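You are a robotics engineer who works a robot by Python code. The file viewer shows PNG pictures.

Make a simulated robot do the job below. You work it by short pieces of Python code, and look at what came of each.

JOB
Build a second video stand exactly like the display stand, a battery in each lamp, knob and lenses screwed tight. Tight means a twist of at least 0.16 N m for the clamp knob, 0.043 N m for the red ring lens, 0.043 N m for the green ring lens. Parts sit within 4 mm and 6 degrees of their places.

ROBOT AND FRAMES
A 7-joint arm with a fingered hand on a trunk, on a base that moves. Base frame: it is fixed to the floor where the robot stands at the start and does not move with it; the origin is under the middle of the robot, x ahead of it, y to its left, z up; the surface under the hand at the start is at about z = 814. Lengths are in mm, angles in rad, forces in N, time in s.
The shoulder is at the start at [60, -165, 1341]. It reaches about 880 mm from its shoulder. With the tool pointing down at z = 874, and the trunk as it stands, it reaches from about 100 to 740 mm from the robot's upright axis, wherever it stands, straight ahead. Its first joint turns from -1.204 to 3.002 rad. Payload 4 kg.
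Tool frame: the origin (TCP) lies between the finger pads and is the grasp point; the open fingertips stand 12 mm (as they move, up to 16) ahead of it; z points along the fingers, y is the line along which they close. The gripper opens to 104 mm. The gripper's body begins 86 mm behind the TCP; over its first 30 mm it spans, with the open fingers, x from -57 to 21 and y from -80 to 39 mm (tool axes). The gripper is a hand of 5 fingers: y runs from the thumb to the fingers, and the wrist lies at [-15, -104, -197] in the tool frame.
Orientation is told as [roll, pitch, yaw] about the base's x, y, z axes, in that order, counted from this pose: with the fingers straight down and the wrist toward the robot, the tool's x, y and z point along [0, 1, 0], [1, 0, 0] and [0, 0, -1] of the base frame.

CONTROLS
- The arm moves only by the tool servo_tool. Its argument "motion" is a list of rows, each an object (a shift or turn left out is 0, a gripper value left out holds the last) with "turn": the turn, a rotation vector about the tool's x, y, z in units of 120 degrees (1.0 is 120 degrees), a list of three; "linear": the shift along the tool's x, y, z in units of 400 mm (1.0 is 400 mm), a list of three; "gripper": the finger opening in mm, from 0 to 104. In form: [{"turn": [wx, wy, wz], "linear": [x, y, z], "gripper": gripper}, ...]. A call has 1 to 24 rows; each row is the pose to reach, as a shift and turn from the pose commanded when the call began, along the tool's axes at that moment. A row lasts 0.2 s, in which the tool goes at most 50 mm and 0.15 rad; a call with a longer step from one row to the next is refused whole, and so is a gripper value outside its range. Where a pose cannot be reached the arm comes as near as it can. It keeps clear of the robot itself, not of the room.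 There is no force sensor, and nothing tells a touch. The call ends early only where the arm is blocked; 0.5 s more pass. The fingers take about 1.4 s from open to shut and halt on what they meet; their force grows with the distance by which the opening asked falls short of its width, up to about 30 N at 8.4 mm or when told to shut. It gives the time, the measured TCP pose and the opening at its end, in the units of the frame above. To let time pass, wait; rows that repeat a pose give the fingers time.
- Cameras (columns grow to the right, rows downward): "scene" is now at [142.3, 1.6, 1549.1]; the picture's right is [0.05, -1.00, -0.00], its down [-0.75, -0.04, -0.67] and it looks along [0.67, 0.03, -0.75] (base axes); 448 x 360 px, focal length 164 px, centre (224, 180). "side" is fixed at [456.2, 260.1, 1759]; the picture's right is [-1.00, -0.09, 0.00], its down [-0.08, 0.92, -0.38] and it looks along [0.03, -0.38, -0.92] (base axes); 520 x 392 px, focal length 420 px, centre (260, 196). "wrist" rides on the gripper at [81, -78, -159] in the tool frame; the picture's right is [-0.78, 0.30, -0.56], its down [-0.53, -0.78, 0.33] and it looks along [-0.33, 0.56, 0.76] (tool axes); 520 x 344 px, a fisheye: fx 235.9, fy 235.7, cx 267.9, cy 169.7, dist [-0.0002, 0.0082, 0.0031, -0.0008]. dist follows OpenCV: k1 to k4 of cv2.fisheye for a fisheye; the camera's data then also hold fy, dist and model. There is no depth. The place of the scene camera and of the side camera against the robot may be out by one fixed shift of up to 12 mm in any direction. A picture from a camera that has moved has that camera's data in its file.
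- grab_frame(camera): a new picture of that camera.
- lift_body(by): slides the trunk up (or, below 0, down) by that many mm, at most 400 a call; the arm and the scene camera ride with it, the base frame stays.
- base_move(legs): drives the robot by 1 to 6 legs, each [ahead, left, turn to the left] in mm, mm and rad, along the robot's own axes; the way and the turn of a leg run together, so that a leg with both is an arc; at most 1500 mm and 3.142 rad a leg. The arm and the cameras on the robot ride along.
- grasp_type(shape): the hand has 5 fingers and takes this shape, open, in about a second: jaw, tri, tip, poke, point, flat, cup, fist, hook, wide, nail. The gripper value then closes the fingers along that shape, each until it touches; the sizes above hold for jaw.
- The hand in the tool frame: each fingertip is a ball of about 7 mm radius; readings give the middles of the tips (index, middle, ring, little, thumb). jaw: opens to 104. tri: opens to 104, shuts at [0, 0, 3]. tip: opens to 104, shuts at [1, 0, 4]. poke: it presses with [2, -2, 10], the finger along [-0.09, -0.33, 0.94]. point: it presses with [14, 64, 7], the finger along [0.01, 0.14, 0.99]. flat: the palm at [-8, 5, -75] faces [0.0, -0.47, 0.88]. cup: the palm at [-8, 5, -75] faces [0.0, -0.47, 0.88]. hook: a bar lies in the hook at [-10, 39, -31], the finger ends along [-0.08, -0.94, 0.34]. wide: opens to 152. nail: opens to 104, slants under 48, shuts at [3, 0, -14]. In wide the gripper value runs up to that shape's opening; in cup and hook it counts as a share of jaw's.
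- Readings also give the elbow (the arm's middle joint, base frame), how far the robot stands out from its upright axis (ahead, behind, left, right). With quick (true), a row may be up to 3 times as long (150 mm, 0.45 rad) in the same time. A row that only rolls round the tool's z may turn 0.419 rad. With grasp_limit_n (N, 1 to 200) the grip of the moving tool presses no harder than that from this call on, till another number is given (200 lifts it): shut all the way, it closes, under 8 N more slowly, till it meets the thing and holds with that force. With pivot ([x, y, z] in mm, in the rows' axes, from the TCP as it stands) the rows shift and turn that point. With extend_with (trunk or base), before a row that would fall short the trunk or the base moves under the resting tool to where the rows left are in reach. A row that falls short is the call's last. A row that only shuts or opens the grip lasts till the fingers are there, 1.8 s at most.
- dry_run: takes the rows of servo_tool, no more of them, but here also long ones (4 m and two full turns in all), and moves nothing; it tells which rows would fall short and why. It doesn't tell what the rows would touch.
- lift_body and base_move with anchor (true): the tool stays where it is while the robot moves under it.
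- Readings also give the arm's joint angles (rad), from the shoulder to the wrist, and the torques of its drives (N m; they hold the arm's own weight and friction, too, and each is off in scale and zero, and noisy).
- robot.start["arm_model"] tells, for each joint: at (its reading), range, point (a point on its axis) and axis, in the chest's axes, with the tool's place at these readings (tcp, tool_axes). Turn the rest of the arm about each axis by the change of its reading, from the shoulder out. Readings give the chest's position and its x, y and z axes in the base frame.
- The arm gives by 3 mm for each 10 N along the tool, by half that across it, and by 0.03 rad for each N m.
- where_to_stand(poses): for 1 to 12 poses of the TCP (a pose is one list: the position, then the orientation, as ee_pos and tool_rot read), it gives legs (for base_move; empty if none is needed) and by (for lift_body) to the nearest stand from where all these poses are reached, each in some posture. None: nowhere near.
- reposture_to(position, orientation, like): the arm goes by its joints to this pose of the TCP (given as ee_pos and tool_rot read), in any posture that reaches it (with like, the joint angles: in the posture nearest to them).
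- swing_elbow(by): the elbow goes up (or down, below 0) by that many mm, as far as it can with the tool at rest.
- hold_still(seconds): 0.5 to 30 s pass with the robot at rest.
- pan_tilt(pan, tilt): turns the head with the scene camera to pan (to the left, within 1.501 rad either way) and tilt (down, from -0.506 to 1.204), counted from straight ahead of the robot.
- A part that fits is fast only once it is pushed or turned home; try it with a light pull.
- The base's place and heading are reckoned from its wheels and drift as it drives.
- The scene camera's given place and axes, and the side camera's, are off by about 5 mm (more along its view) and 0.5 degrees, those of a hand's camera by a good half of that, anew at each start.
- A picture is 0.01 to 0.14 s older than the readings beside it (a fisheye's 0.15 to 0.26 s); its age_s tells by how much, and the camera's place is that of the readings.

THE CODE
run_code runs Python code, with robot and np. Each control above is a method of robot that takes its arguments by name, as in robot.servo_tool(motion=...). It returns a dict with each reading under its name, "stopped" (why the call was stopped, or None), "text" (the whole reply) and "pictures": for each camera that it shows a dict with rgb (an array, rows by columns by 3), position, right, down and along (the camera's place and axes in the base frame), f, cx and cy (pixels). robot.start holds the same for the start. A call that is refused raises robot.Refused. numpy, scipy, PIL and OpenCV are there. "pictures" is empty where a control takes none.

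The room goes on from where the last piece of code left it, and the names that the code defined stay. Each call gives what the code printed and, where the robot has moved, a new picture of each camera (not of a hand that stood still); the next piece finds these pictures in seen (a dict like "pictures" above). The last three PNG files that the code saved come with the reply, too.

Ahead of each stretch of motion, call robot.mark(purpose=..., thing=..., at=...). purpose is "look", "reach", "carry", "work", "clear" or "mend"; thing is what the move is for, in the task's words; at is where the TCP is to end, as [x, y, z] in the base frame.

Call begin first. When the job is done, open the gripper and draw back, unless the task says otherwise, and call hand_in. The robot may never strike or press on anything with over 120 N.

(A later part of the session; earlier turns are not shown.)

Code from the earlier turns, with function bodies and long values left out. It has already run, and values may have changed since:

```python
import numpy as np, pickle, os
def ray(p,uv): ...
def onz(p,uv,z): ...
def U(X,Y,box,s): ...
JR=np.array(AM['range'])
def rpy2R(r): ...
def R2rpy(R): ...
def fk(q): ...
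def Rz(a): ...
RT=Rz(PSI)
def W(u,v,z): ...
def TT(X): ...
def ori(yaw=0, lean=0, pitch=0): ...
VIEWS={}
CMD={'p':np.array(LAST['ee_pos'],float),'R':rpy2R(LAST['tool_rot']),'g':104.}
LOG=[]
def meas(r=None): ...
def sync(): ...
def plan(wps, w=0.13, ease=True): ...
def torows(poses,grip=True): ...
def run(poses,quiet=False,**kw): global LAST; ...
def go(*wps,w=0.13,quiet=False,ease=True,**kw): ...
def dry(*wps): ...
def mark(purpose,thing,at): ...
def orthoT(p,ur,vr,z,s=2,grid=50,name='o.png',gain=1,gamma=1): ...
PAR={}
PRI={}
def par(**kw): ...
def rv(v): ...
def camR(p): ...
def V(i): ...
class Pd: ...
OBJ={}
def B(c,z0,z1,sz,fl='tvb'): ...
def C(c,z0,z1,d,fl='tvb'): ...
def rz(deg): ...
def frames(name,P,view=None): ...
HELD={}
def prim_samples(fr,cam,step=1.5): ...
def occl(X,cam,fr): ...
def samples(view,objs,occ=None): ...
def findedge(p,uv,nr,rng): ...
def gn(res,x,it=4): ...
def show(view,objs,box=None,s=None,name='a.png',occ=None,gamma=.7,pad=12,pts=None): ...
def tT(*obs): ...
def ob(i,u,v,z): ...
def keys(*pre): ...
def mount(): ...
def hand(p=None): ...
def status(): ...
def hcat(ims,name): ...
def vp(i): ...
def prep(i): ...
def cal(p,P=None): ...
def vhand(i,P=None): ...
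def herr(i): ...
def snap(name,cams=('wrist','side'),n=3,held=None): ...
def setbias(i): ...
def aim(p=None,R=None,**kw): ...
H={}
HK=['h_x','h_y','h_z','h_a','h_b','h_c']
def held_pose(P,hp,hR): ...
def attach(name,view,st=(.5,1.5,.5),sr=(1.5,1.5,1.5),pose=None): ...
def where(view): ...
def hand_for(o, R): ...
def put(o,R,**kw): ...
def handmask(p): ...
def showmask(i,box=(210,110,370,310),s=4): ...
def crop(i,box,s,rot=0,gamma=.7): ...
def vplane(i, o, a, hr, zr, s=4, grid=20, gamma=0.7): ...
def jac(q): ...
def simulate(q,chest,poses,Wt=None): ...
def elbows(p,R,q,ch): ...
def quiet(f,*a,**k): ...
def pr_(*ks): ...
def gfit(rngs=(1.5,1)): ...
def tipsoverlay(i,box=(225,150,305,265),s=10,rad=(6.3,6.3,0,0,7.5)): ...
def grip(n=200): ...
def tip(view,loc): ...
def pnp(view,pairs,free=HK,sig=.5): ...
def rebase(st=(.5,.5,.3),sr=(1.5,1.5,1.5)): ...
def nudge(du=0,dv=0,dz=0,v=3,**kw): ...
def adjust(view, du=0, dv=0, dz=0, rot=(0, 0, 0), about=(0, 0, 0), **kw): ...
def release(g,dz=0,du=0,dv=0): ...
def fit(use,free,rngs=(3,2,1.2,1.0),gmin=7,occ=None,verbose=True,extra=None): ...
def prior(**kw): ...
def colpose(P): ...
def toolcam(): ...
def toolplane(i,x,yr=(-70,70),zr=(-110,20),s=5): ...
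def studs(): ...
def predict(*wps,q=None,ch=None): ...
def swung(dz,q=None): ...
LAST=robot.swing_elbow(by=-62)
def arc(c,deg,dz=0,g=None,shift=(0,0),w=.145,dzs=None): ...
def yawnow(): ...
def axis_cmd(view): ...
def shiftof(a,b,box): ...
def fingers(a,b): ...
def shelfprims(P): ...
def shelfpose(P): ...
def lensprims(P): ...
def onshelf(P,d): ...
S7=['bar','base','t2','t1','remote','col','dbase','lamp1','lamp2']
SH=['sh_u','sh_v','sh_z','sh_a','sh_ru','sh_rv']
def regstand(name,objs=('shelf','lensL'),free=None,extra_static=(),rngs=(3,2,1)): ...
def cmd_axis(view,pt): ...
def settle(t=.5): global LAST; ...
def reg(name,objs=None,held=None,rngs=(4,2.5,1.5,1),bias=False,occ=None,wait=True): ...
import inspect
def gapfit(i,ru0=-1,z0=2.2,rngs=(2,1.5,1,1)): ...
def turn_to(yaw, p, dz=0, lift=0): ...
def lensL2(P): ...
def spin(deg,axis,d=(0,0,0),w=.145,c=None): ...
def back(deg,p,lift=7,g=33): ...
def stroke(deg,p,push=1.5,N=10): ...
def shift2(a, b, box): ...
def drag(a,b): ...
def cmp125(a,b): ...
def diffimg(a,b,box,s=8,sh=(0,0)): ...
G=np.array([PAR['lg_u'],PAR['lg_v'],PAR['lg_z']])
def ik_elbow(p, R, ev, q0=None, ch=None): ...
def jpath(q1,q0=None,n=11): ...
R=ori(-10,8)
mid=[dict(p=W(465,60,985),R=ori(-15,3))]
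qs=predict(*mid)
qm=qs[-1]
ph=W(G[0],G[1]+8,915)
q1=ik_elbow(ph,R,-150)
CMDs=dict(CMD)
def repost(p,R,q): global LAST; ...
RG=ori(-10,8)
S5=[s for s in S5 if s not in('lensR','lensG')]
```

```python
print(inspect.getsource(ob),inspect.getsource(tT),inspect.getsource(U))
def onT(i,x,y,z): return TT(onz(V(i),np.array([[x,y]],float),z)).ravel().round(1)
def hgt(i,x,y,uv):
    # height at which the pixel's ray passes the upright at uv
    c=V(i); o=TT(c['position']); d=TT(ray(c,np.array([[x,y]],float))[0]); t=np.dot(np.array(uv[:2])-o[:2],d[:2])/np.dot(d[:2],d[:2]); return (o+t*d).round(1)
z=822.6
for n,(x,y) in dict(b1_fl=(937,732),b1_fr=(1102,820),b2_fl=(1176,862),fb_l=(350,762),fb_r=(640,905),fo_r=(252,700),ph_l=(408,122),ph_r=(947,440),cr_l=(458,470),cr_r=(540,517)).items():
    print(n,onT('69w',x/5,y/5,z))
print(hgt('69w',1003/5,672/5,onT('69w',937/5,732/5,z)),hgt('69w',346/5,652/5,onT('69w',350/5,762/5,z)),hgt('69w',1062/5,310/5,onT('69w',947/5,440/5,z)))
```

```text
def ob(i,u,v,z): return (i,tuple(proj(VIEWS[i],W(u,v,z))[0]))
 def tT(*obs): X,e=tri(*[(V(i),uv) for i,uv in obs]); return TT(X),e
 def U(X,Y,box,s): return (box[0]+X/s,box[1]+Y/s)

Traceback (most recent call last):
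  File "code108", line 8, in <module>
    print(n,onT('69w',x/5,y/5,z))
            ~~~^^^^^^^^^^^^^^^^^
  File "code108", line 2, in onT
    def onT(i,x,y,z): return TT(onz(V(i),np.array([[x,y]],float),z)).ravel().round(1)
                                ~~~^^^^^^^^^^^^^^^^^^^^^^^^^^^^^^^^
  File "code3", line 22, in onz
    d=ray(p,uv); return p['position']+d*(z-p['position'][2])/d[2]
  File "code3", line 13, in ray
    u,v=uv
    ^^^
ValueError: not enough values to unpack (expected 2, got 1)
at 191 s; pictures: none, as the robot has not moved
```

```python
def onT(i,x,y,z): return TT(onz(V(i),(x,y),z)).round(1)
def hgt(i,x,y,uv):
    c=V(i); o=TT(c['position']); d=TT(ray(c,(x,y))); t=np.dot(np.array(uv[:2])-o[:2],d[:2])/np.dot(d[:2],d[:2]); return (o+t*d).round(1)
def onU(i,x,y,u):
    c=V(i); o=TT(c['position']); d=TT(ray(c,(x,y))); return (o+d*(u-o[0])/d[0]).round(1)
z=822.6
for n,(x,y) in dict(b1_fl=(937,732),b1_fr=(1102,820),b2_fl=(1176,862),fb_l=(350,762),fb_r=(640,905),fo_r=(252,700),ph_l=(408,122),ph_r=(947,440),cr_l=(458,470),cr_r=(540,517)).items():
    print(n,onT('69w',x/5,y/5,z))
print(hgt('69w',1003/5,672/5,onT('69w',937/5,732/5,z)),hgt('69w',346/5,652/5,onT('69w',350/5,762/5,z)),hgt('69w',1062/5,310/5,onT('69w',947/5,440/5,z)))
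```

```text
b1_fl [ 494.  -138.8  822.6]
b1_fr [ 494.4 -177.4  822.6]
b2_fl [ 493.9 -196.3  822.6]
fb_l [437.9 -46.3 822.6]
fb_r [ 439.1 -101.2  822.6]
fo_r [438.7 -25.8 822.6]
ph_l [554.7  27.2 822.6]
ph_r [ 556.5 -114.5  822.6]
cr_l [492.4 -34.6 822.6]
cr_r [492.5 -52.9 822.6]
[ 494.1 -138.5  852.3] [439.4 -48.  864.6] [ 556.4 -115.4  871.1]
at 191 s; pictures: none, as the robot has not moved
```

```python
def boxobj(pre,size,z0):
    return lambda P:((getattr(P,pre+'_u'),getattr(P,pre+'_v'),getattr(P,pre+'_z')),rz(getattr(P,pre+'_a'))@rv(np.radians([getattr(P,pre+'_ru'),getattr(P,pre+'_rv'),0])),[B((0,0),P.t1_z-getattr(P,pre+'_z'),0,(getattr(P,size+'_T'),getattr(P,size+'_W')),'tvb')])
par(bt_T=(12,2),bt_W=(38,2),f_T=(3,1),f_W=(54,2),ph_T=(8,2),ph_W=(142,3))
for pre,u,v,zt in [('bt1',500,-158,852),('bt2',500,-215.5,852),('fb',440.3,-74,864),('fo',440.3,1.5,864),('ph',560,-44,872)]:
    par(**{pre+'_u':(u,3),pre+'_v':(v,3),pre+'_z':(zt,3),pre+'_a':(0,1),pre+'_ru':(0,.5),pre+'_rv':(0,1)})
OBJ['bat1']=boxobj('bt1','bt',0);OBJ['bat2']=boxobj('bt2','bt',0);OBJ['filB']=boxobj('fb','f',0);OBJ['filO']=boxobj('fo','f',0);OBJ['phone']=boxobj('ph','ph',0)
N5=['bat1','bat2','filB','filO','phone']
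use={i:N5 for i in ['69w','40w','41w','0w','8s','39s','9w','10w']}
fit(use,keys('bt','f','ph','bt1','bt2','fb','fo'),rngs=(3,2,1.2,1),occ=['lamp1','lamp2','red','mic'])
show('69w',N5,box=(0,0,310,200),s=5,name='a.png')
```

```text
bt_T=13.23(0.12) bt_W=37.30(0.22) f_T=2.33(0.08) f_W=53.47(0.17) ph_T=8.34(0.12) ph_W=142.91(0.31) bt1_u=499.63(0.10) bt1_v=-158.07(0.15) bt1_z=852.94(0.27) bt1_a=0.21(0.34) bt1_ru=-0.02(0.37) bt1_rv=0.86(0.32) bt2_u=499.81(0.12) bt2_v=-214.89(0.21) bt2_z=853.15(0.37) bt2_a=0.17(0.37) bt2_ru=-0.05(0.42) bt2_rv=1.15(0.38) fb_u=441.52(0.09) fb_v=-73.18(0.14) fb_z=862.96(0.21) fb_a=0.20(0.19) fb_ru=0.18(0.31) fb_rv=3.35(0.20) fo_u=440.92(0.12) fo_v=1.29(0.15) fo_z=864.04(0.26) fo_a=0.16(0.21) fo_ru=-0.16(0.32) fo_rv=2.46(0.24) ph_u=559.47(0.07) ph_v=-42.86(0.17) ph_z=872.70(0.12) ph_a=0.20(0.10) ph_ru=-0.08(0.14) ph_rv=0.16(0.18)
{'69w': (808, 0.21), '40w': (712, 0.15), '41w': (770, 0.15), '0w': (370, 0.41), '8s': (406, 0.22), '39s': (391, 0.22), '9w': (643, 0.22), '10w': (362, 0.12)}
69w box (0, 0, 310, 200) s 5
at 191 s; pictures: a.png
```

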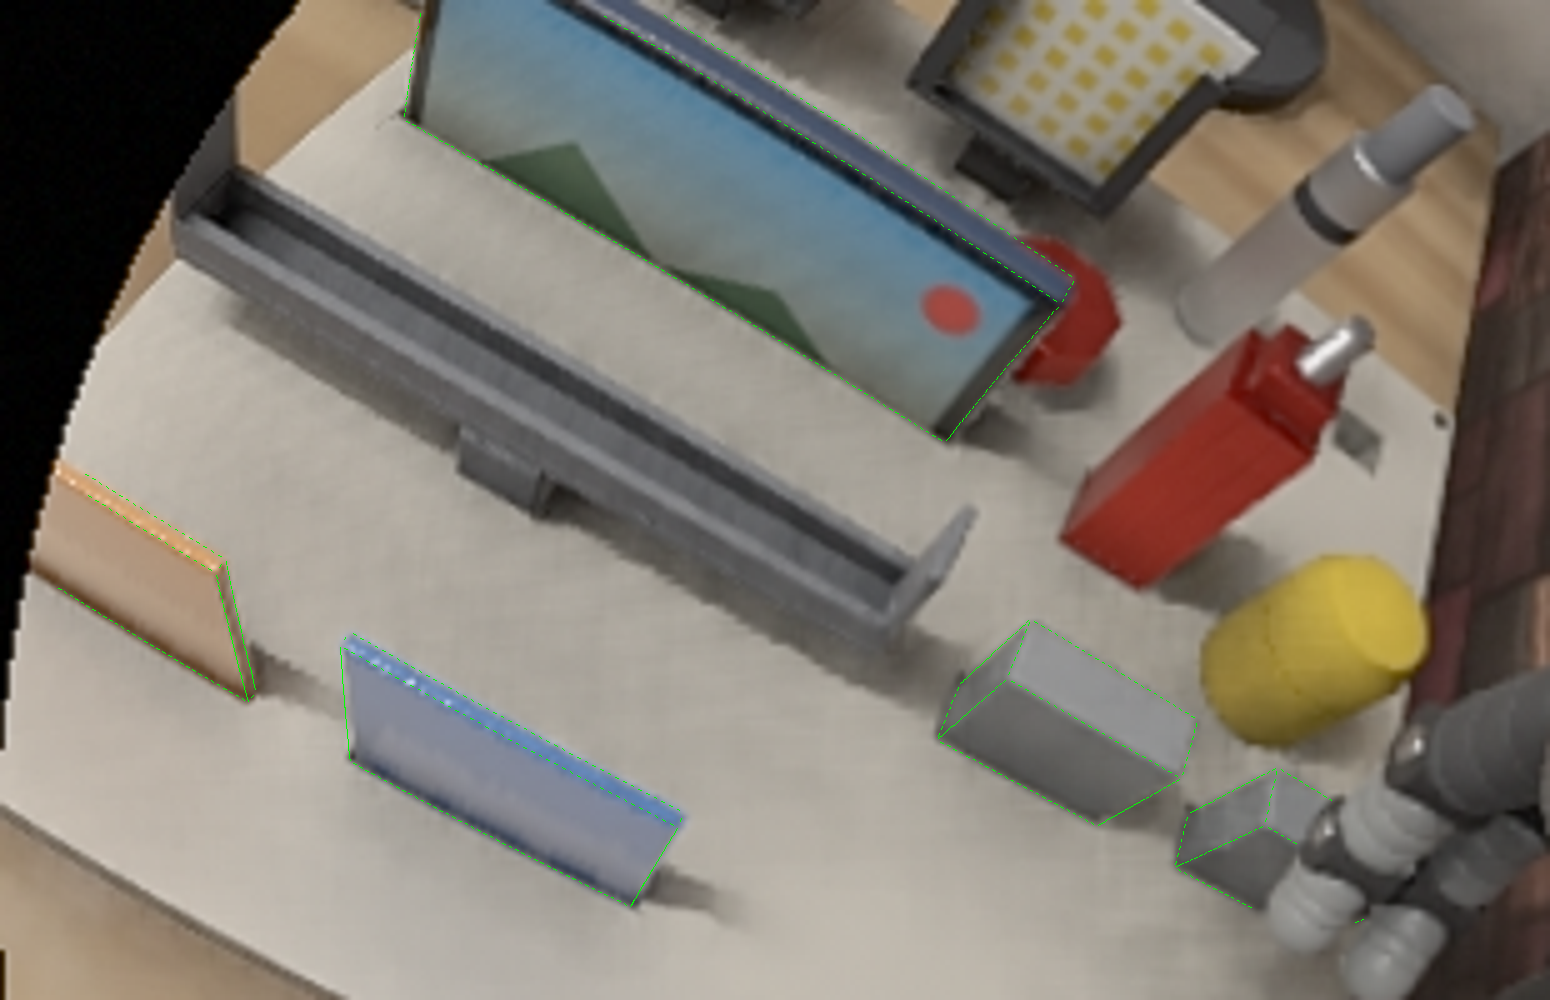

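```python
S5=S5+['bat1','bat2','phone','filB','filO']
go(dict(p=W(445.8,-208.3,853),g=30,v=14),dict(p=W(445.8,-208.7,838.7),g=30,v=7),quiet=True)
grip(8)
reg('70',S5,occ=['lensG'])
fit({'70w':['lensG']},['lg_u','lg_v','lg_z'],rngs=(3,2,1))
show('70w',['lensG','bat2'],box=(220,150,310,255),s=9,name='a.png')
```

```text
t 192.9 T [ 445.45 -208.78  837.88] err [-0.35 -0.08 -0.82] [ 0.01 -0.13 -0.14] ee-err [ 1.13  0.23 -1.4 ] open 24.9 tq [4.6, 9.88, 3.42, 5.63, -0.03, 0.81, 0.07] 
[[7.6, 18.8, 3.8], [-9.7, 17.7, 2.9], [-25.0, -6.3, -57.8], [-35.9, -6.4, -64.1], [0.7, -19.8, 2.6]]
70 hand [ 445.78 -208.51  837.77] err [-0.02  0.19 -0.93] [ 0.03 -0.01 -0.09] corr [-0.    0.03 -0.4  -0.06 -0.01 -0.04] {'70w': (1424, 0.17)} open 23.0 tq [4.88, 9.85, 3.5, 5.99, 0.04, 0.67, 0.06]
lg_u=446.87(0.27) lg_v=-209.16(0.46) lg_z=823.15(0.64)
{'70w': (60, 0.14)}
70w box (220, 150, 310, 255) s 9
at 193 s; pictures: scene, wrist, side, a.png
```

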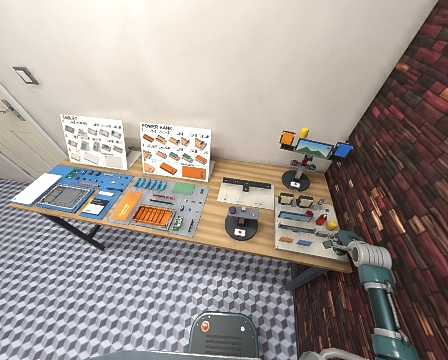

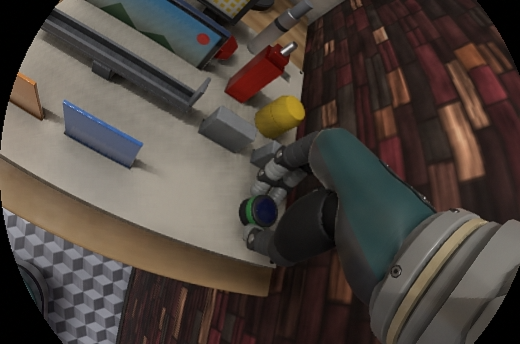

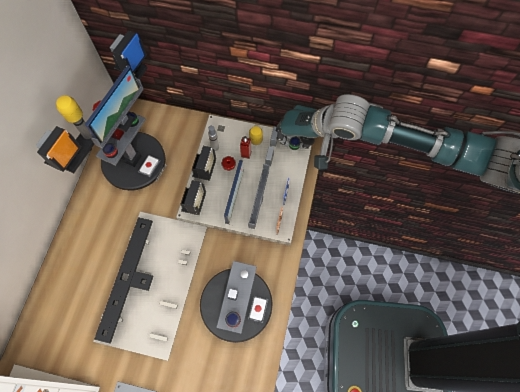

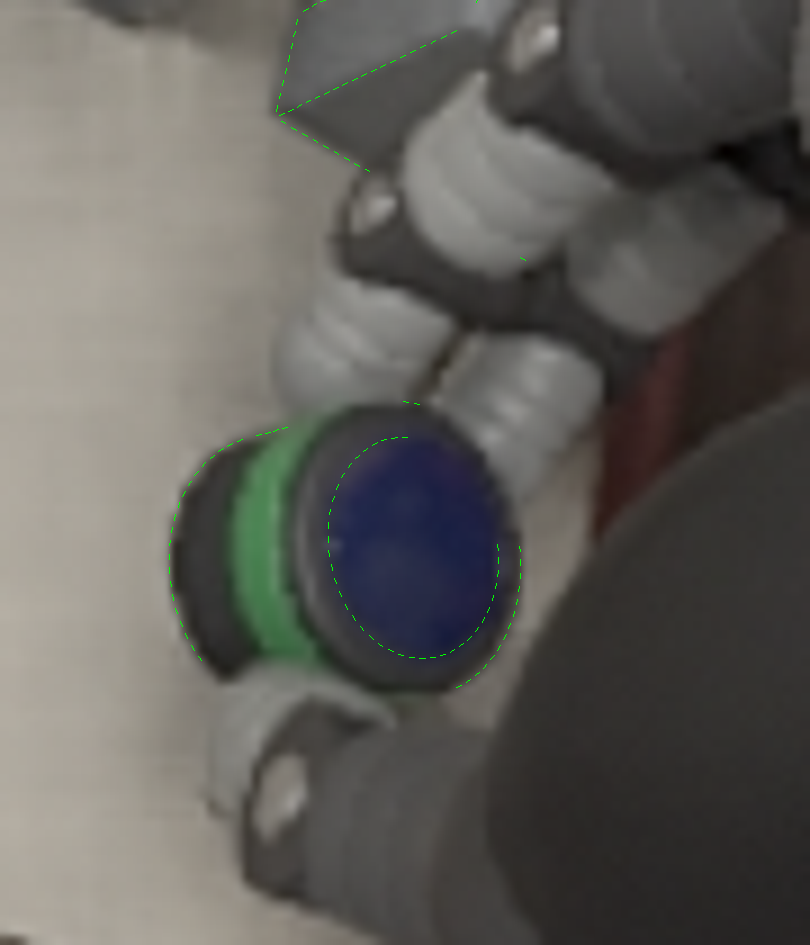

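```python
PAR.update(lg_u=446.75,lg_v=-209.1,lg_z=823.3)
attach('lensG','70w',st=(.5,.7,.5),sr=(1.5,1.5,1.5))
PAR.update(sh_u=493.5,sh_v=201.8,sh_z=932.9,sh_a=0,sh_ru=-3.5,sh_rv=0)
st=onshelf(Pd(PAR),[-12,-44,4.2])[0]; print(st)
Rl=rz(135)
hp,hR=hand_for(st+[0,0,5],Rl); print(TT(hp))
wps=[dict(p=W(447,-205,875),v=22,b=20),dict(p=W(452,-150,935),R=ori(5,8),b=50),dict(p=W(470,60,985),R=ori(80,8),b=50),dict(p=hp+[0,0,18],R=hR,b=8),dict(p=hp,R=hR,v=8)]
qs=predict(*wps)
```

```text
in hand [ 1.6   1.06 14.38]
[481.5  158.14 939.78]
[481.77 157.03 959.25]
end q [ 0.59  0.54 -0.57  1.52  1.4  -1.63 -1.54] elbow [ 261.54 -101.87 1106.32] min elbow v -208.0 min wrist v -176.0 limit margins [0.87 0.91 2.   0.52 1.45 0.35 1.46]
at 193 s; pictures: none, as the robot has not moved
```

```python
wps=[dict(p=W(447,-205,875),v=22,b=20),dict(p=W(452,-130,935),R=ori(-10,8),b=50),dict(p=W(466,70,980),R=ori(15,8),b=40),dict(p=hp+[0,0,22],R=hR,b=8),dict(p=hp,R=hR,v=8)]
qs=predict(*wps); ch=np.array(LAST['chest position'])
print(np.array([TT(fk(x)[2][3]+ch)[1] for x in qs]).round())
```

```text
end q [ 0.57  0.51 -0.52  1.52  1.36 -1.67 -1.55] elbow [ 258.27  -93.98 1099.06] min elbow v -141.0 min wrist v -176.0 limit margins [0.89 0.8  2.05 0.35 1.49 0.32 1.45]
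[-139. -141. -135. -126. -121. -115. -108.  -97.  -84.  -89. -100. -110. -119. -127. -132. -136. -137. -136. -134. -129. -124. -117. -109. -100.  -95.  -95.
  -94.]
at 193 s; pictures: none, as the robot has not moved
```

```python
mark('carry','green ring lens',hp)
go(*wps,quiet=True)
reg('71',S7,held='lensG',occ=['shelf','lensL','lensG'],bias=True)
fit({'71w':['shelf','lensL','lensG']},SH+HK,rngs=(3,2,1),occ=['col'])
where('71w'); print(onshelf(Pd(PAR),[-12,-44,4.2])[0])
show('71w',['shelf','lensL','lensG'],box=(200,130,360,270),s=7,name='a.png')
```

```text
71 hand [483.03 155.43 959.41] err [ 1.26 -1.6   0.16] [ 0.01  0.25 -0.36] corr [-0.69  0.14 -0.32 -0.02 -0.07 -0.04] {'71w': (713, 0.12)} open 21.7 tq [15.24, 4.04, 4.22, 4.65, 0.98, 0.23, 0.09]
sh_u=494.33(0.12) sh_v=201.77(0.31) sh_z=933.34(0.34) sh_a=0.94(0.19) sh_ru=-2.92(0.35) sh_rv=0.18(0.83) h_x=0.02(0.23) h_y=-0.04(0.35) h_z=0.00(0.41) h_a=-0.16(0.85) h_b=0.30(0.92) h_c=0.00(1.50)
{'71w': (141, 0.19)}
held at [482.72 156.51 944.94] rot [ -0.13   0.06 134.64]
[483.07 157.85 939.81]
71w box (200, 130, 360, 270) s 7
at 200 s; pictures: scene, wrist, side, a.png
```

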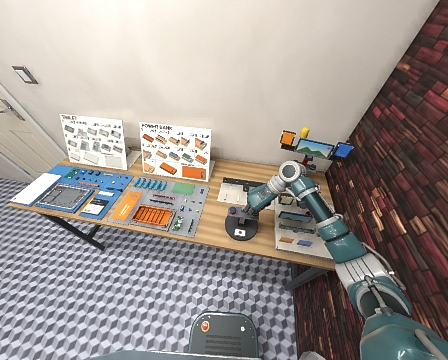

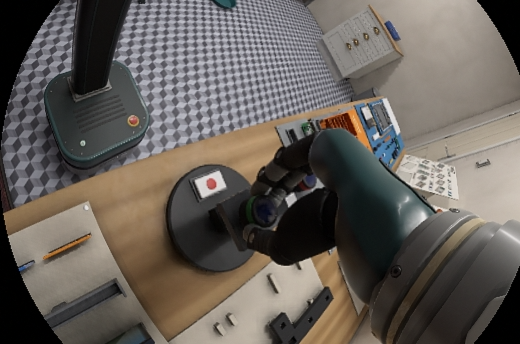

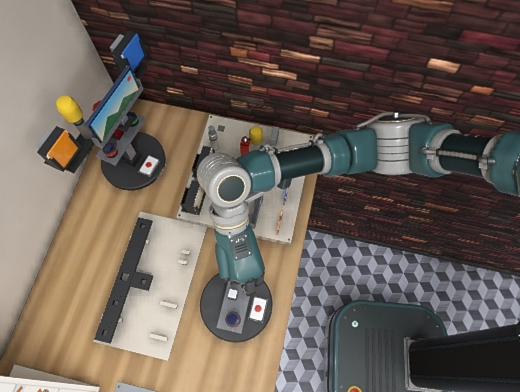

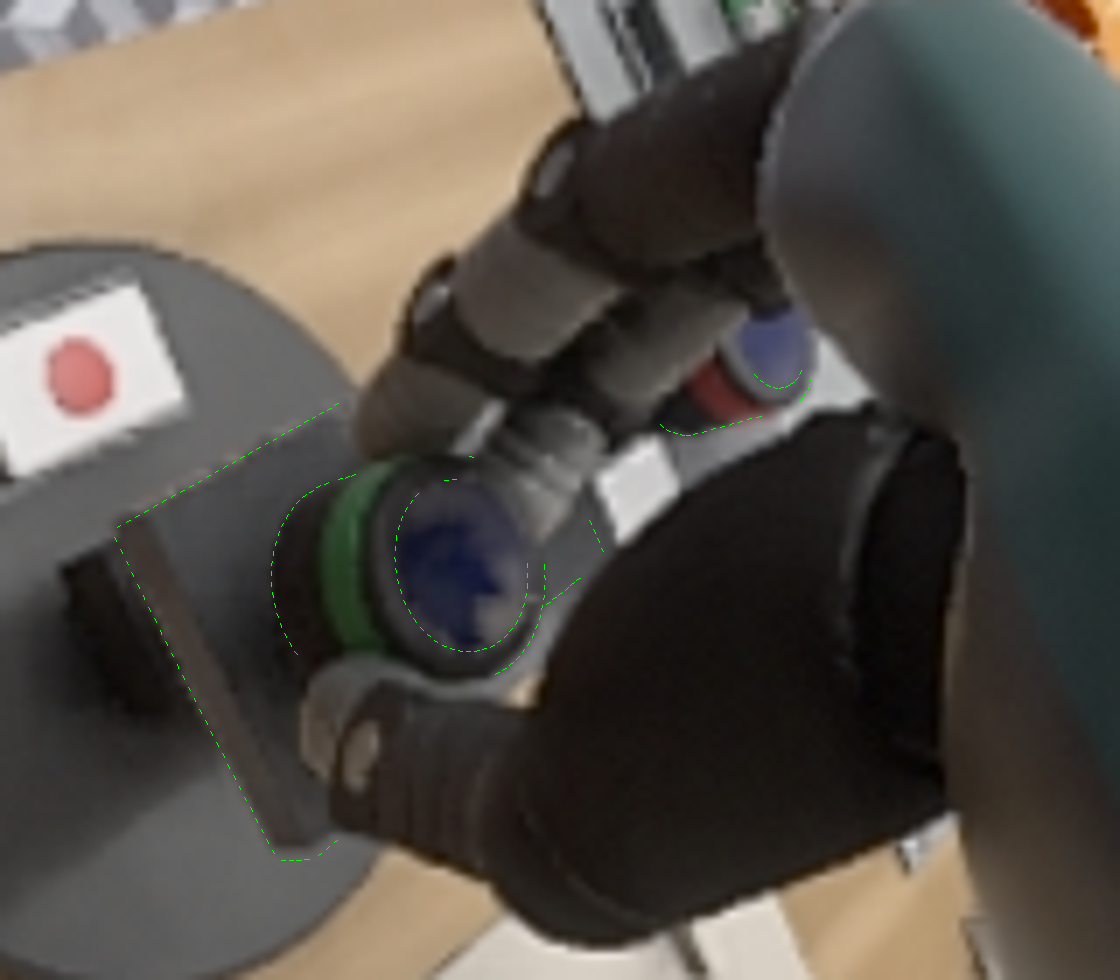

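```python
print([ (k,PRI[k]) for k in ['b_u','b_v','b_a','c_u','c_v','c_a','rm_u','rm_v']])
sv=dict(PAR)
fit({'68w':S7,'71w':S7+['phone','filO','filB'],'71s':['base','remote','t1','t2','bar']},['b_u','b_v','b_a','c_u','c_v','c_a','rm_u','rm_v','rm_a']+vp('68w')+vp('71w'),rngs=(2,1.5,1),occ=['shelf','lensL','lensG'])
PAR.update(sh_u=493.5,sh_v=201.8,sh_z=932.9,sh_a=0,sh_ru=-3.5,sh_rv=0)
fit({'68w':['shelf','lensL'],'71w':['shelf','lensL']},SH,rngs=(2,1.5,1),occ=['col','lensG'])
print(onshelf(Pd(PAR),[-12,-44,4.2])[0]); where('71w')
show('71w',['shelf','lensL','lensG','base','col','remote'],box=(160,150,330,280),s=8,name='a.png',gamma=.55)
```

```text
[('b_u', (496.0, 10.0)), ('b_v', (204.0, 10.0)), ('b_a', (0.0, 10.0)), ('c_u', (494, 2)), ('c_v', (201, 2)), ('c_a', (-0.8725581102845048, 0.5)), ('rm_u', (444.55, 10.0)), ('rm_v', (201.74, 10.0))]
b_u=493.66(0.11) b_v=201.60(0.15) b_a=-1.17(0.20) c_u=493.81(0.21) c_v=201.61(0.31) c_a=-0.85(0.48) rm_u=444.33(0.18) rm_v=202.06(0.20) rm_a=-0.90(3.00) 68wtx=0.03(0.30) 68wty=0.04(0.33) 68wtz=0.15(0.22) 68wrx=0.04(0.04) 68wry=-0.02(0.04) 68wrz=0.02(0.03) 71wtx=-0.58(0.30) 71wty=0.03(0.24) 71wtz=-0.42(0.20) 71wrx=-0.04(0.04) 71wry=-0.07(0.05) 71wrz=-0.03(0.04)
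{'68w': (914, 0.14), '71w': (982, 0.15), '71s': (981, 0.12)}
sh_u=494.08(0.09) sh_v=201.81(0.14) sh_z=933.32(0.16) sh_a=0.92(0.13) sh_ru=-2.98(0.27) sh_rv=0.14(0.43)
{'68w': (205, 0.26), '71w': (84, 0.28)}
[482.81 157.9  939.83]
held at [482.67 156.51 945.08] rot [ -0.13   0.07 134.63]
71w box (160, 150, 330, 280) s 8
at 200 s; pictures: a.png
```

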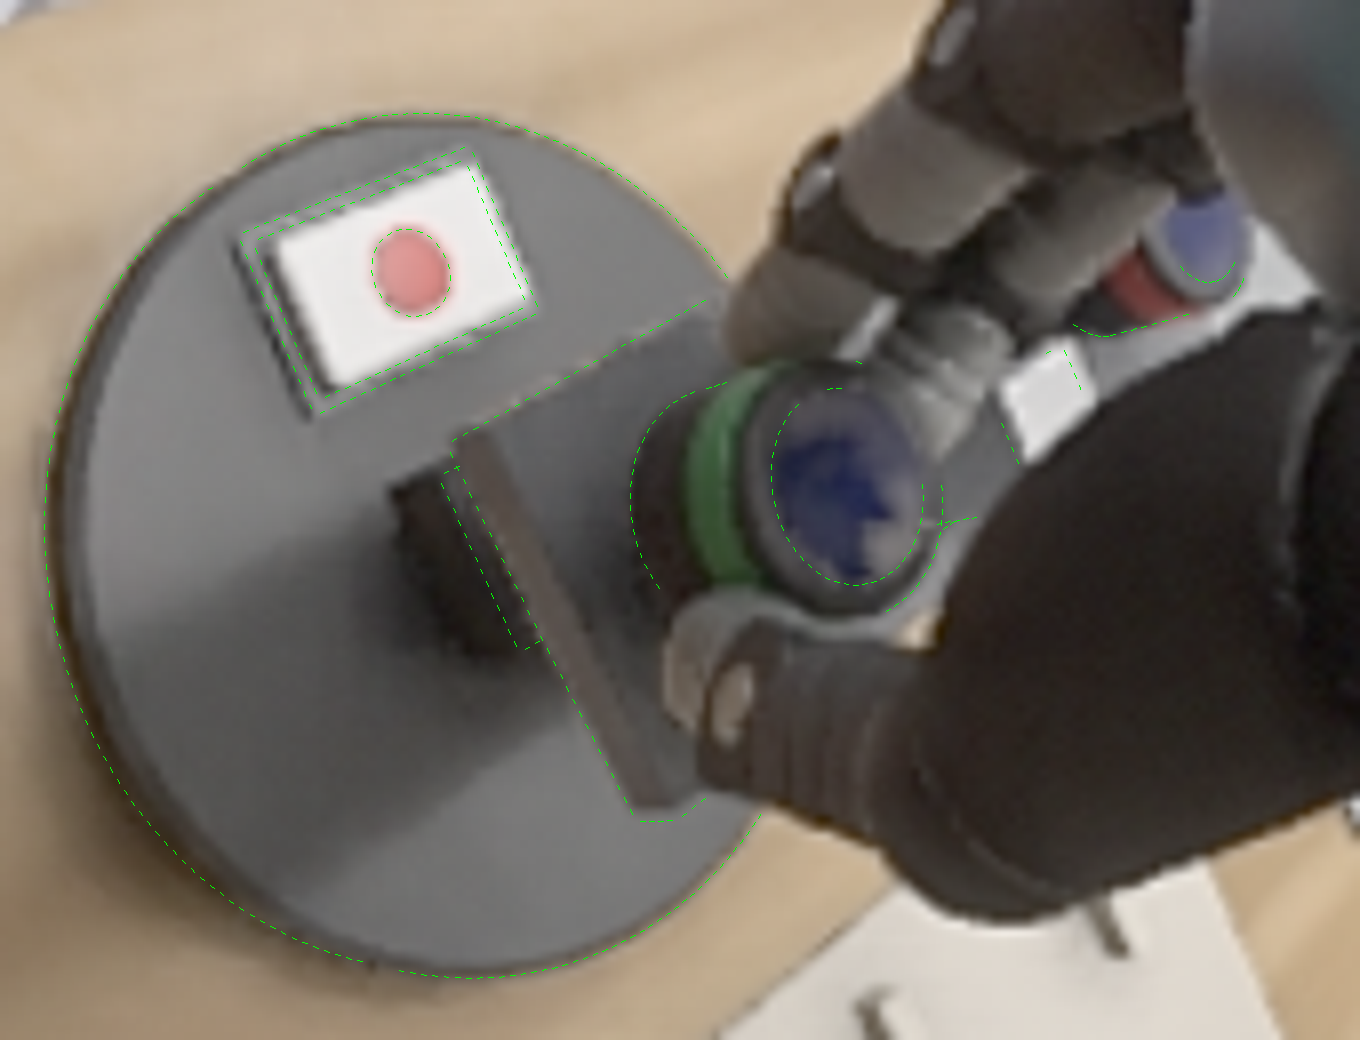

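```python
PAR.update(sh_u=493.45,sh_v=201.6,sh_z=933.05,sh_a=0.2,sh_ru=-3.4,sh_rv=0)
fit({'68w':['shelf','lensL'],'71w':['shelf','lensL']},SH,rngs=(.9,.7),gmin=3,occ=['col','lensG'])
print(onshelf(Pd(PAR),[-12,-44,4.2])[0])
P_=Pd(PAR); cs=[onshelf(P_,[-8+a*24.14,b*64.9,c])[0] for a in(-1,1) for b in(-1,) for c in(0,-7.5)]
show('71w',['shelf','lensL','lensG'],box=(205,170,295,262),s=12,name='a.png',gamma=.55,pts=cs)
```

```text
sh_u=493.50(0.11) sh_v=201.67(0.15) sh_z=933.20(0.18) sh_a=0.24(0.15) sh_ru=-2.99(0.30) sh_rv=0.57(0.48)
{'68w': (202, 0.24), '71w': (80, 0.26)}
[481.74 157.9  939.81]
71w box (205, 170, 295, 262) s 12
at 200 s; pictures: a.png
```

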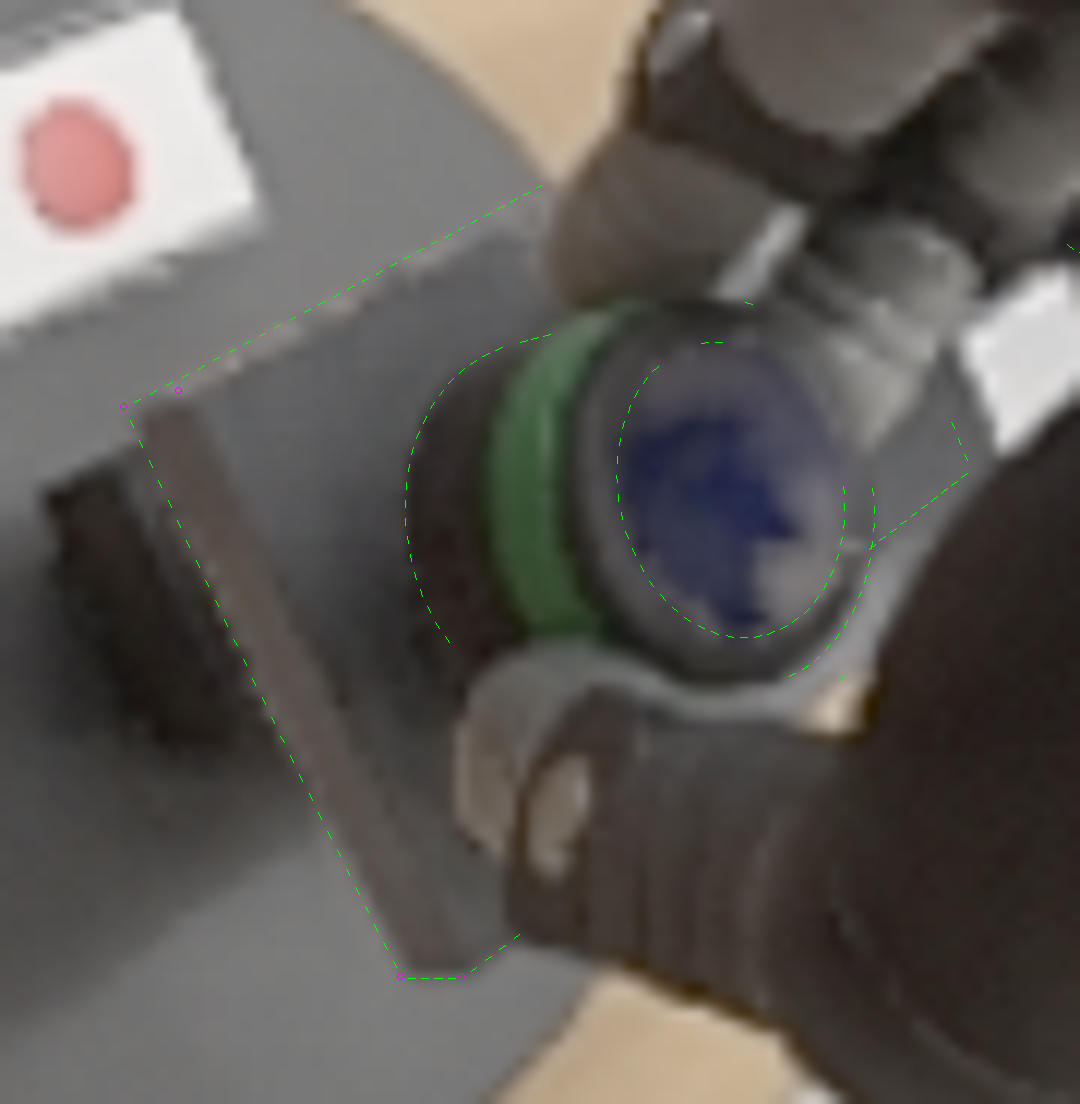

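```python
nudge(-1.0,1.5,-3.8,v=3,quiet=True)
reg('72',S7,held='lensG',occ=['shelf','lensL','lensG'])
fit({'72w':['shelf','lensL','lensG']},SH+HK,rngs=(.9,.7),gmin=3,occ=['col'])
where('72w'); print(onshelf(Pd(PAR),[-12,-44,4.2])[0])
```

```text
72 hand [481.33 157.18 955.36] err [ 0.56 -1.35 -0.09] [ 0.11  0.21 -0.38] corr [ 0.23 -0.25 -0.33 -0.03  0.01 -0.  ] {'72w': (728, 0.1)} open 23.1 tq [15.35, 4.44, 4.01, 4.57, 0.94, 0.23, 0.07]
sh_u=493.72(0.19) sh_v=201.76(0.29) sh_z=933.12(0.34) sh_a=0.26(0.22) sh_ru=-2.65(0.37) sh_rv=-0.83(0.96) h_x=0.19(0.24) h_y=-0.11(0.37) h_z=0.16(0.44) h_a=-1.04(0.80) h_b=0.31(1.03) h_c=-0.00(1.50)
{'72w': (132, 0.28)}
held at [480.94 158.13 940.71] rot [ -0.58  -1.09 134.61]
[481.85 157.95 939.18]
at 202 s; pictures: scene, wrist, side
```

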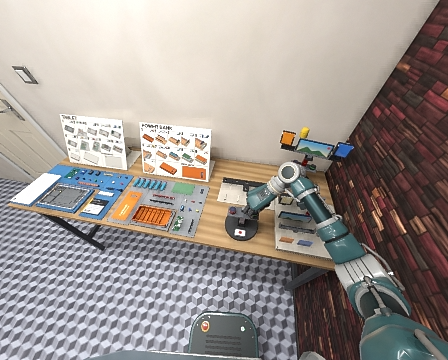

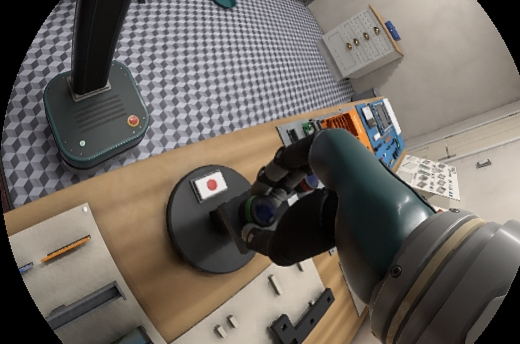

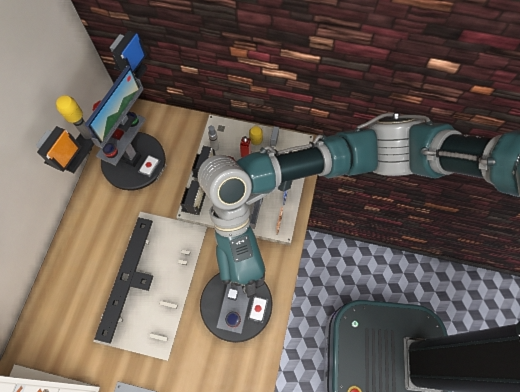

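```python
go(dict(p=CMD['p']+W(.6,-.2,-1),v=2),dict(p=CMD['p']+W(.6,-.5,-5.2),v=2),quiet=True)
reg('73',S7,held='lensG',occ=['shelf','lensL','lensG'])
PAR['sh_ru']=0
fit({'73w':['shelf','lensL','lensG']},SH+HK,rngs=(1.5,.9,.7),gmin=3,occ=['col'])
o,_=where('73w'); print(onshelf(Pd(PAR),[-12,-44,0])[0])
show('73w',['shelf','lensL','lensG'],box=(205,160,325,262),s=10,name='a.png',gamma=.55)
```

```text
73 hand [481.74 156.79 950.17] err [ 0.37 -1.24 -0.07] [0.09 0.26 0.1 ] corr [-0.51 -0.22 -0.18 -0.02 -0.1  -0.06] {'73w': (731, 0.11)} open 21.8 tq [15.12, 3.48, 4.21, 4.64, 0.9, 0.27, 0.08]
sh_u=493.74(0.22) sh_v=201.45(0.30) sh_z=932.81(0.36) sh_a=0.28(0.32) sh_ru=0.47(0.40) sh_rv=-0.45(1.04) h_x=0.28(0.24) h_y=-0.03(0.37) h_z=0.13(0.43) h_a=-0.49(0.84) h_b=0.23(1.07) h_c=0.00(1.50)
{'73w': (119, 0.19)}
held at [481.21 157.75 935.54] rot [ -0.15  -0.45 135.1 ]
[481.96 157.4  932.36]
73w box (205, 160, 325, 262) s 10
at 203 s; pictures: scene, wrist, side, a.png
```

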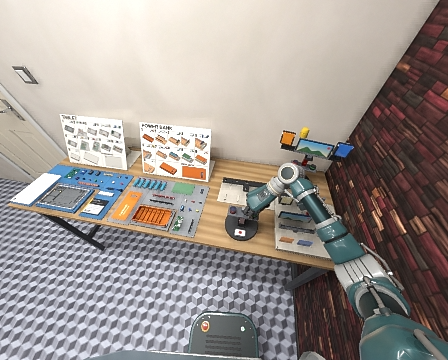

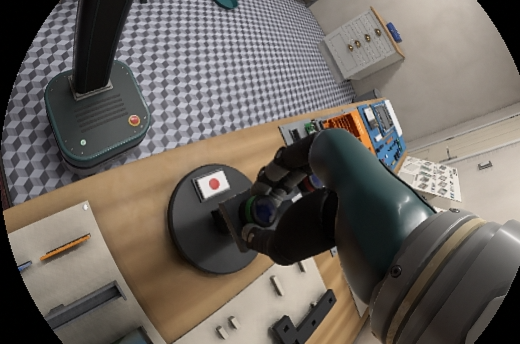

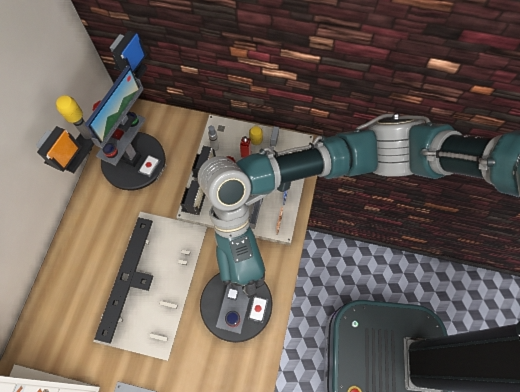

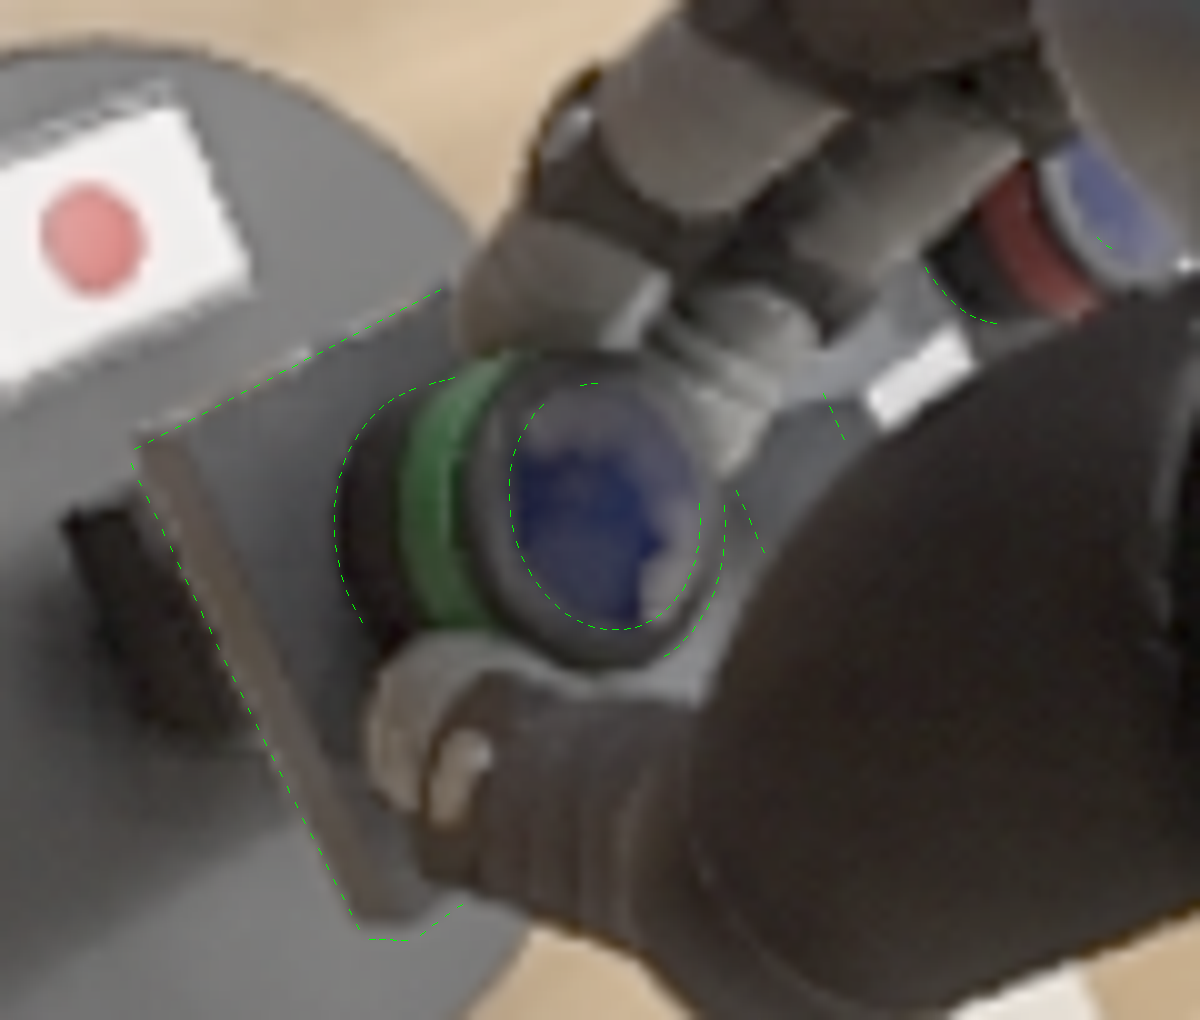

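```python
mark('work','green ring lens',W(482,157,946))
def qcheck(ps):
    ch=np.array(LAST['chest position']); qs=simulate(LAST['joint angles'],ch,ps); print('margins',np.minimum(qs-JR[:,0],JR[:,1]-qs).min(0),'elbow v',min(TT(fk(x)[2][3]+ch)[1] for x in qs).round())
go(adjust('73w',du=.2,dv=-.6,dz=-4.0,rot=(3.7,0,0),v=2))
AX=rv(RT@np.radians([3.7,0,0]))@np.array([0,0,1.])
c=CMD['p']+CMD['R']@(H['o']+np.array([PAR[k] for k in HK[:3]]))
ps=spin(-165,AX,d=(1.3,-1.4,-.7),c=c); qcheck(ps)
run(ps); print(LAST['fingertips'])
HELD.clear()
par(lR_x=(0,.3),lR_y=(0,.3),lR_z=(3,3))
OBJ['lensRt']=lambda P:onshelf(P,(-12+P.lR_x,-44+P.lR_y,P.lR_z))+(lensprims(P),)
def gapR(i,ru0=4,z0=2.2,rngs=(1.5,1,.8),a=-.7):
    PAR.update(sh_u=493.6,sh_v=201.6-.12*ru0,sh_z=932.8,sh_a=a,sh_ru=ru0,sh_rv=0,lR_z=z0)
    fit({i:['shelf','lensL','lensRt']},SH+['lR_z'],rngs=rngs,gmin=4,occ=['col'])
reg('74',S7,occ=['shelf','lensL','lensRt']); gapR('74w',4.3,3)
show('74w',['shelf','lensL','lensRt'],box=(140,160,300,262),s=8,name='a.png',gamma=.55)
```

```text
t 203.9 T [482.85 156.74 946.79] err [1.28 0.25 0.63] [0.13 0.15 0.14] ee-err [-0.28  0.18  0.85] open 22.0 tq [13.88, 4.33, 3.81, 3.98, 0.64, 0.28, 0.02] 
margins [1.24 0.25 2.08 0.48 1.47 0.23 1.45] elbow v -118.0
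t 208.7 T [478.88 157.54 947.05] err [-2.84  0.74  1.49] [ 0.05  0.05 -0.06] ee-err [-0.51 -1.76 -0.16] open 21.6 tq [12.06, -1.73, 0.81, 4.86, -0.56, 0.31, 0.04] 
[[7.8, 18.1, 3.9], [-9.1, 16.7, 4.1], [-25.4, -3.9, -65.0], [-36.5, -5.2, -71.4], [1.8, -19.2, 1.9]]
74 hand [480.77 157.02 946.53] err [-0.95  0.22  0.96] [ 0.03 -0.02  0.07] corr [-0.18 -0.22 -0.26  0.11 -0.07  0.07] {'74w': (1353, 0.15)} open 21.6 tq [11.41, -1.03, 0.46, 5.13, -0.36, 0.58, 0.1]
sh_u=493.55(0.07) sh_v=201.52(0.11) sh_z=933.50(0.30) sh_a=-0.23(0.11) sh_ru=5.98(0.27) sh_rv=-0.19(0.32) lR_z=3.09(0.38)
{'74w': (489, 0.19)}
74w box (140, 160, 300, 262) s 8
at 209 s; pictures: scene, wrist, side, a.png
```

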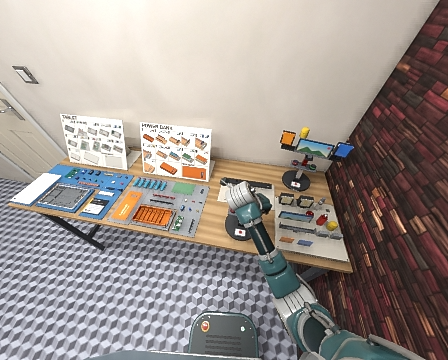

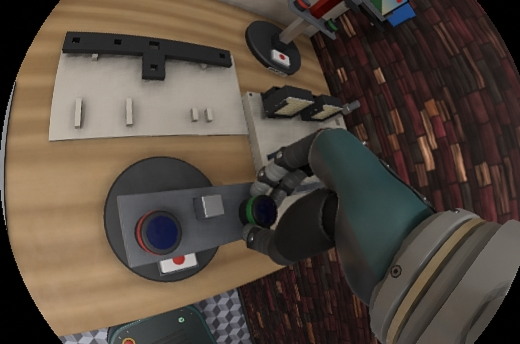

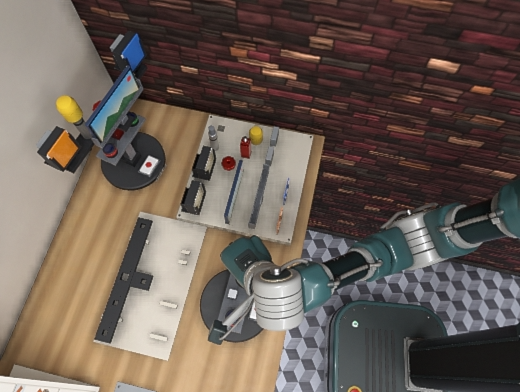

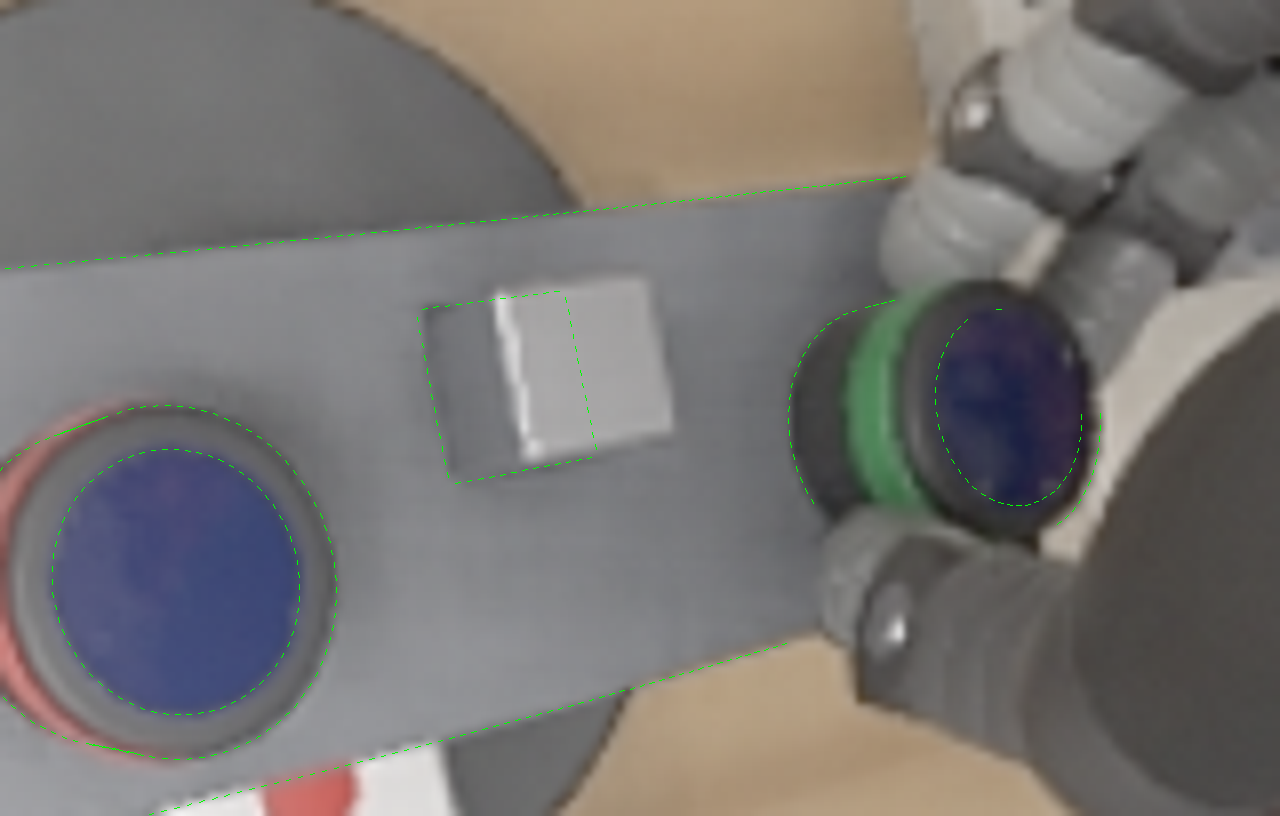

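```python
TR=rv(RT@np.radians([4.0,0,0])); AX=TR@np.array([0,0,1.])
ch=np.array(LAST['chest position'])
p0=W(481.3,156.0,949)
ps=plan([dict(p=p0,R=TR@ori(-40))]); q=simulate(LAST['joint angles'],ch,ps)[-1]
for ys in (np.arange(-40,-80,-5),np.arange(-40,170,5)):
    qs=simulate(q,ch,[(p0,TR@ori(y),0) for y in ys])
    for y,x in zip(ys,qs):
        if y<-39 or y>115: print(y,x,np.minimum(x-JR[:,0],JR[:,1]-x).min().round(2),TT(fk(x)[2][3]+ch).round())
print(onshelf(Pd(PAR),[-12,-44,3+16])[0])
```

```text
-40 [ 0.21  0.1  -0.43  1.92 -0.38 -1.81  1.13] 0.19 [ 156.   28. 1014.]
-45 [ 0.23  0.07 -0.42  1.9  -0.43 -1.85  1.18] 0.15 [ 158.   39. 1015.]
-50 [ 0.24  0.04 -0.41  1.87 -0.47 -1.89  1.24] 0.11 [ 162.   50. 1016.]
-55 [ 0.25  0.01 -0.4   1.84 -0.51 -1.93  1.29] 0.08 [ 165.   60. 1017.]
-60 [ 0.27 -0.02 -0.39  1.8  -0.54 -1.97  1.34] 0.04 [ 168.   70. 1019.]
-65 [ 0.28 -0.05 -0.38  1.77 -0.58 -2.    1.39] 0.0 [ 172.   80. 1021.]
-70 [ 0.3  -0.07 -0.36  1.74 -0.61 -2.04  1.45] -0.03 [ 176.   90. 1024.]
-75 [ 0.32 -0.1  -0.34  1.7  -0.63 -2.07  1.5 ] -0.06 [ 180.   99. 1027.]
-40 [ 0.21  0.1  -0.43  1.92 -0.38 -1.81  1.13] 0.19 [ 156.   28. 1014.]
120 [ 0.66  0.59 -0.7   1.43  1.53 -1.56 -1.47] 0.44 [ 275. -110. 1123.]
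125 [ 0.69  0.58 -0.72  1.4   1.54 -1.61 -1.54] 0.4 [ 282. -104. 1126.]
130 [ 0.71  0.56 -0.74  1.37  1.54 -1.66 -1.62] 0.35 [ 288.  -98. 1129.]
135 [ 0.74  0.55 -0.76  1.34  1.54 -1.7  -1.69] 0.31 [ 295.  -92. 1132.]
140 [ 0.76  0.53 -0.79  1.31  1.54 -1.74 -1.76] 0.27 [ 301.  -86. 1135.]
145 [ 0.79  0.51 -0.81  1.29  1.53 -1.78 -1.83] 0.23 [ 306.  -80. 1138.]
150 [ 0.81  0.5  -0.84  1.26  1.52 -1.82 -1.9 ] 0.19 [ 312.  -74. 1141.]
155 [ 0.83  0.48 -0.86  1.24  1.52 -1.86 -1.97] 0.15 [ 317.  -68. 1144.]
160 [ 0.85  0.47 -0.89  1.22  1.5  -1.89 -2.04] 0.12 [ 322.  -63. 1147.]
165 [ 0.87  0.45 -0.91  1.21  1.49 -1.92 -2.11] 0.09 [ 326.  -58. 1150.]
[481.32 155.83 947.77]
at 209 s; pictures: none, as the robot has not moved
```

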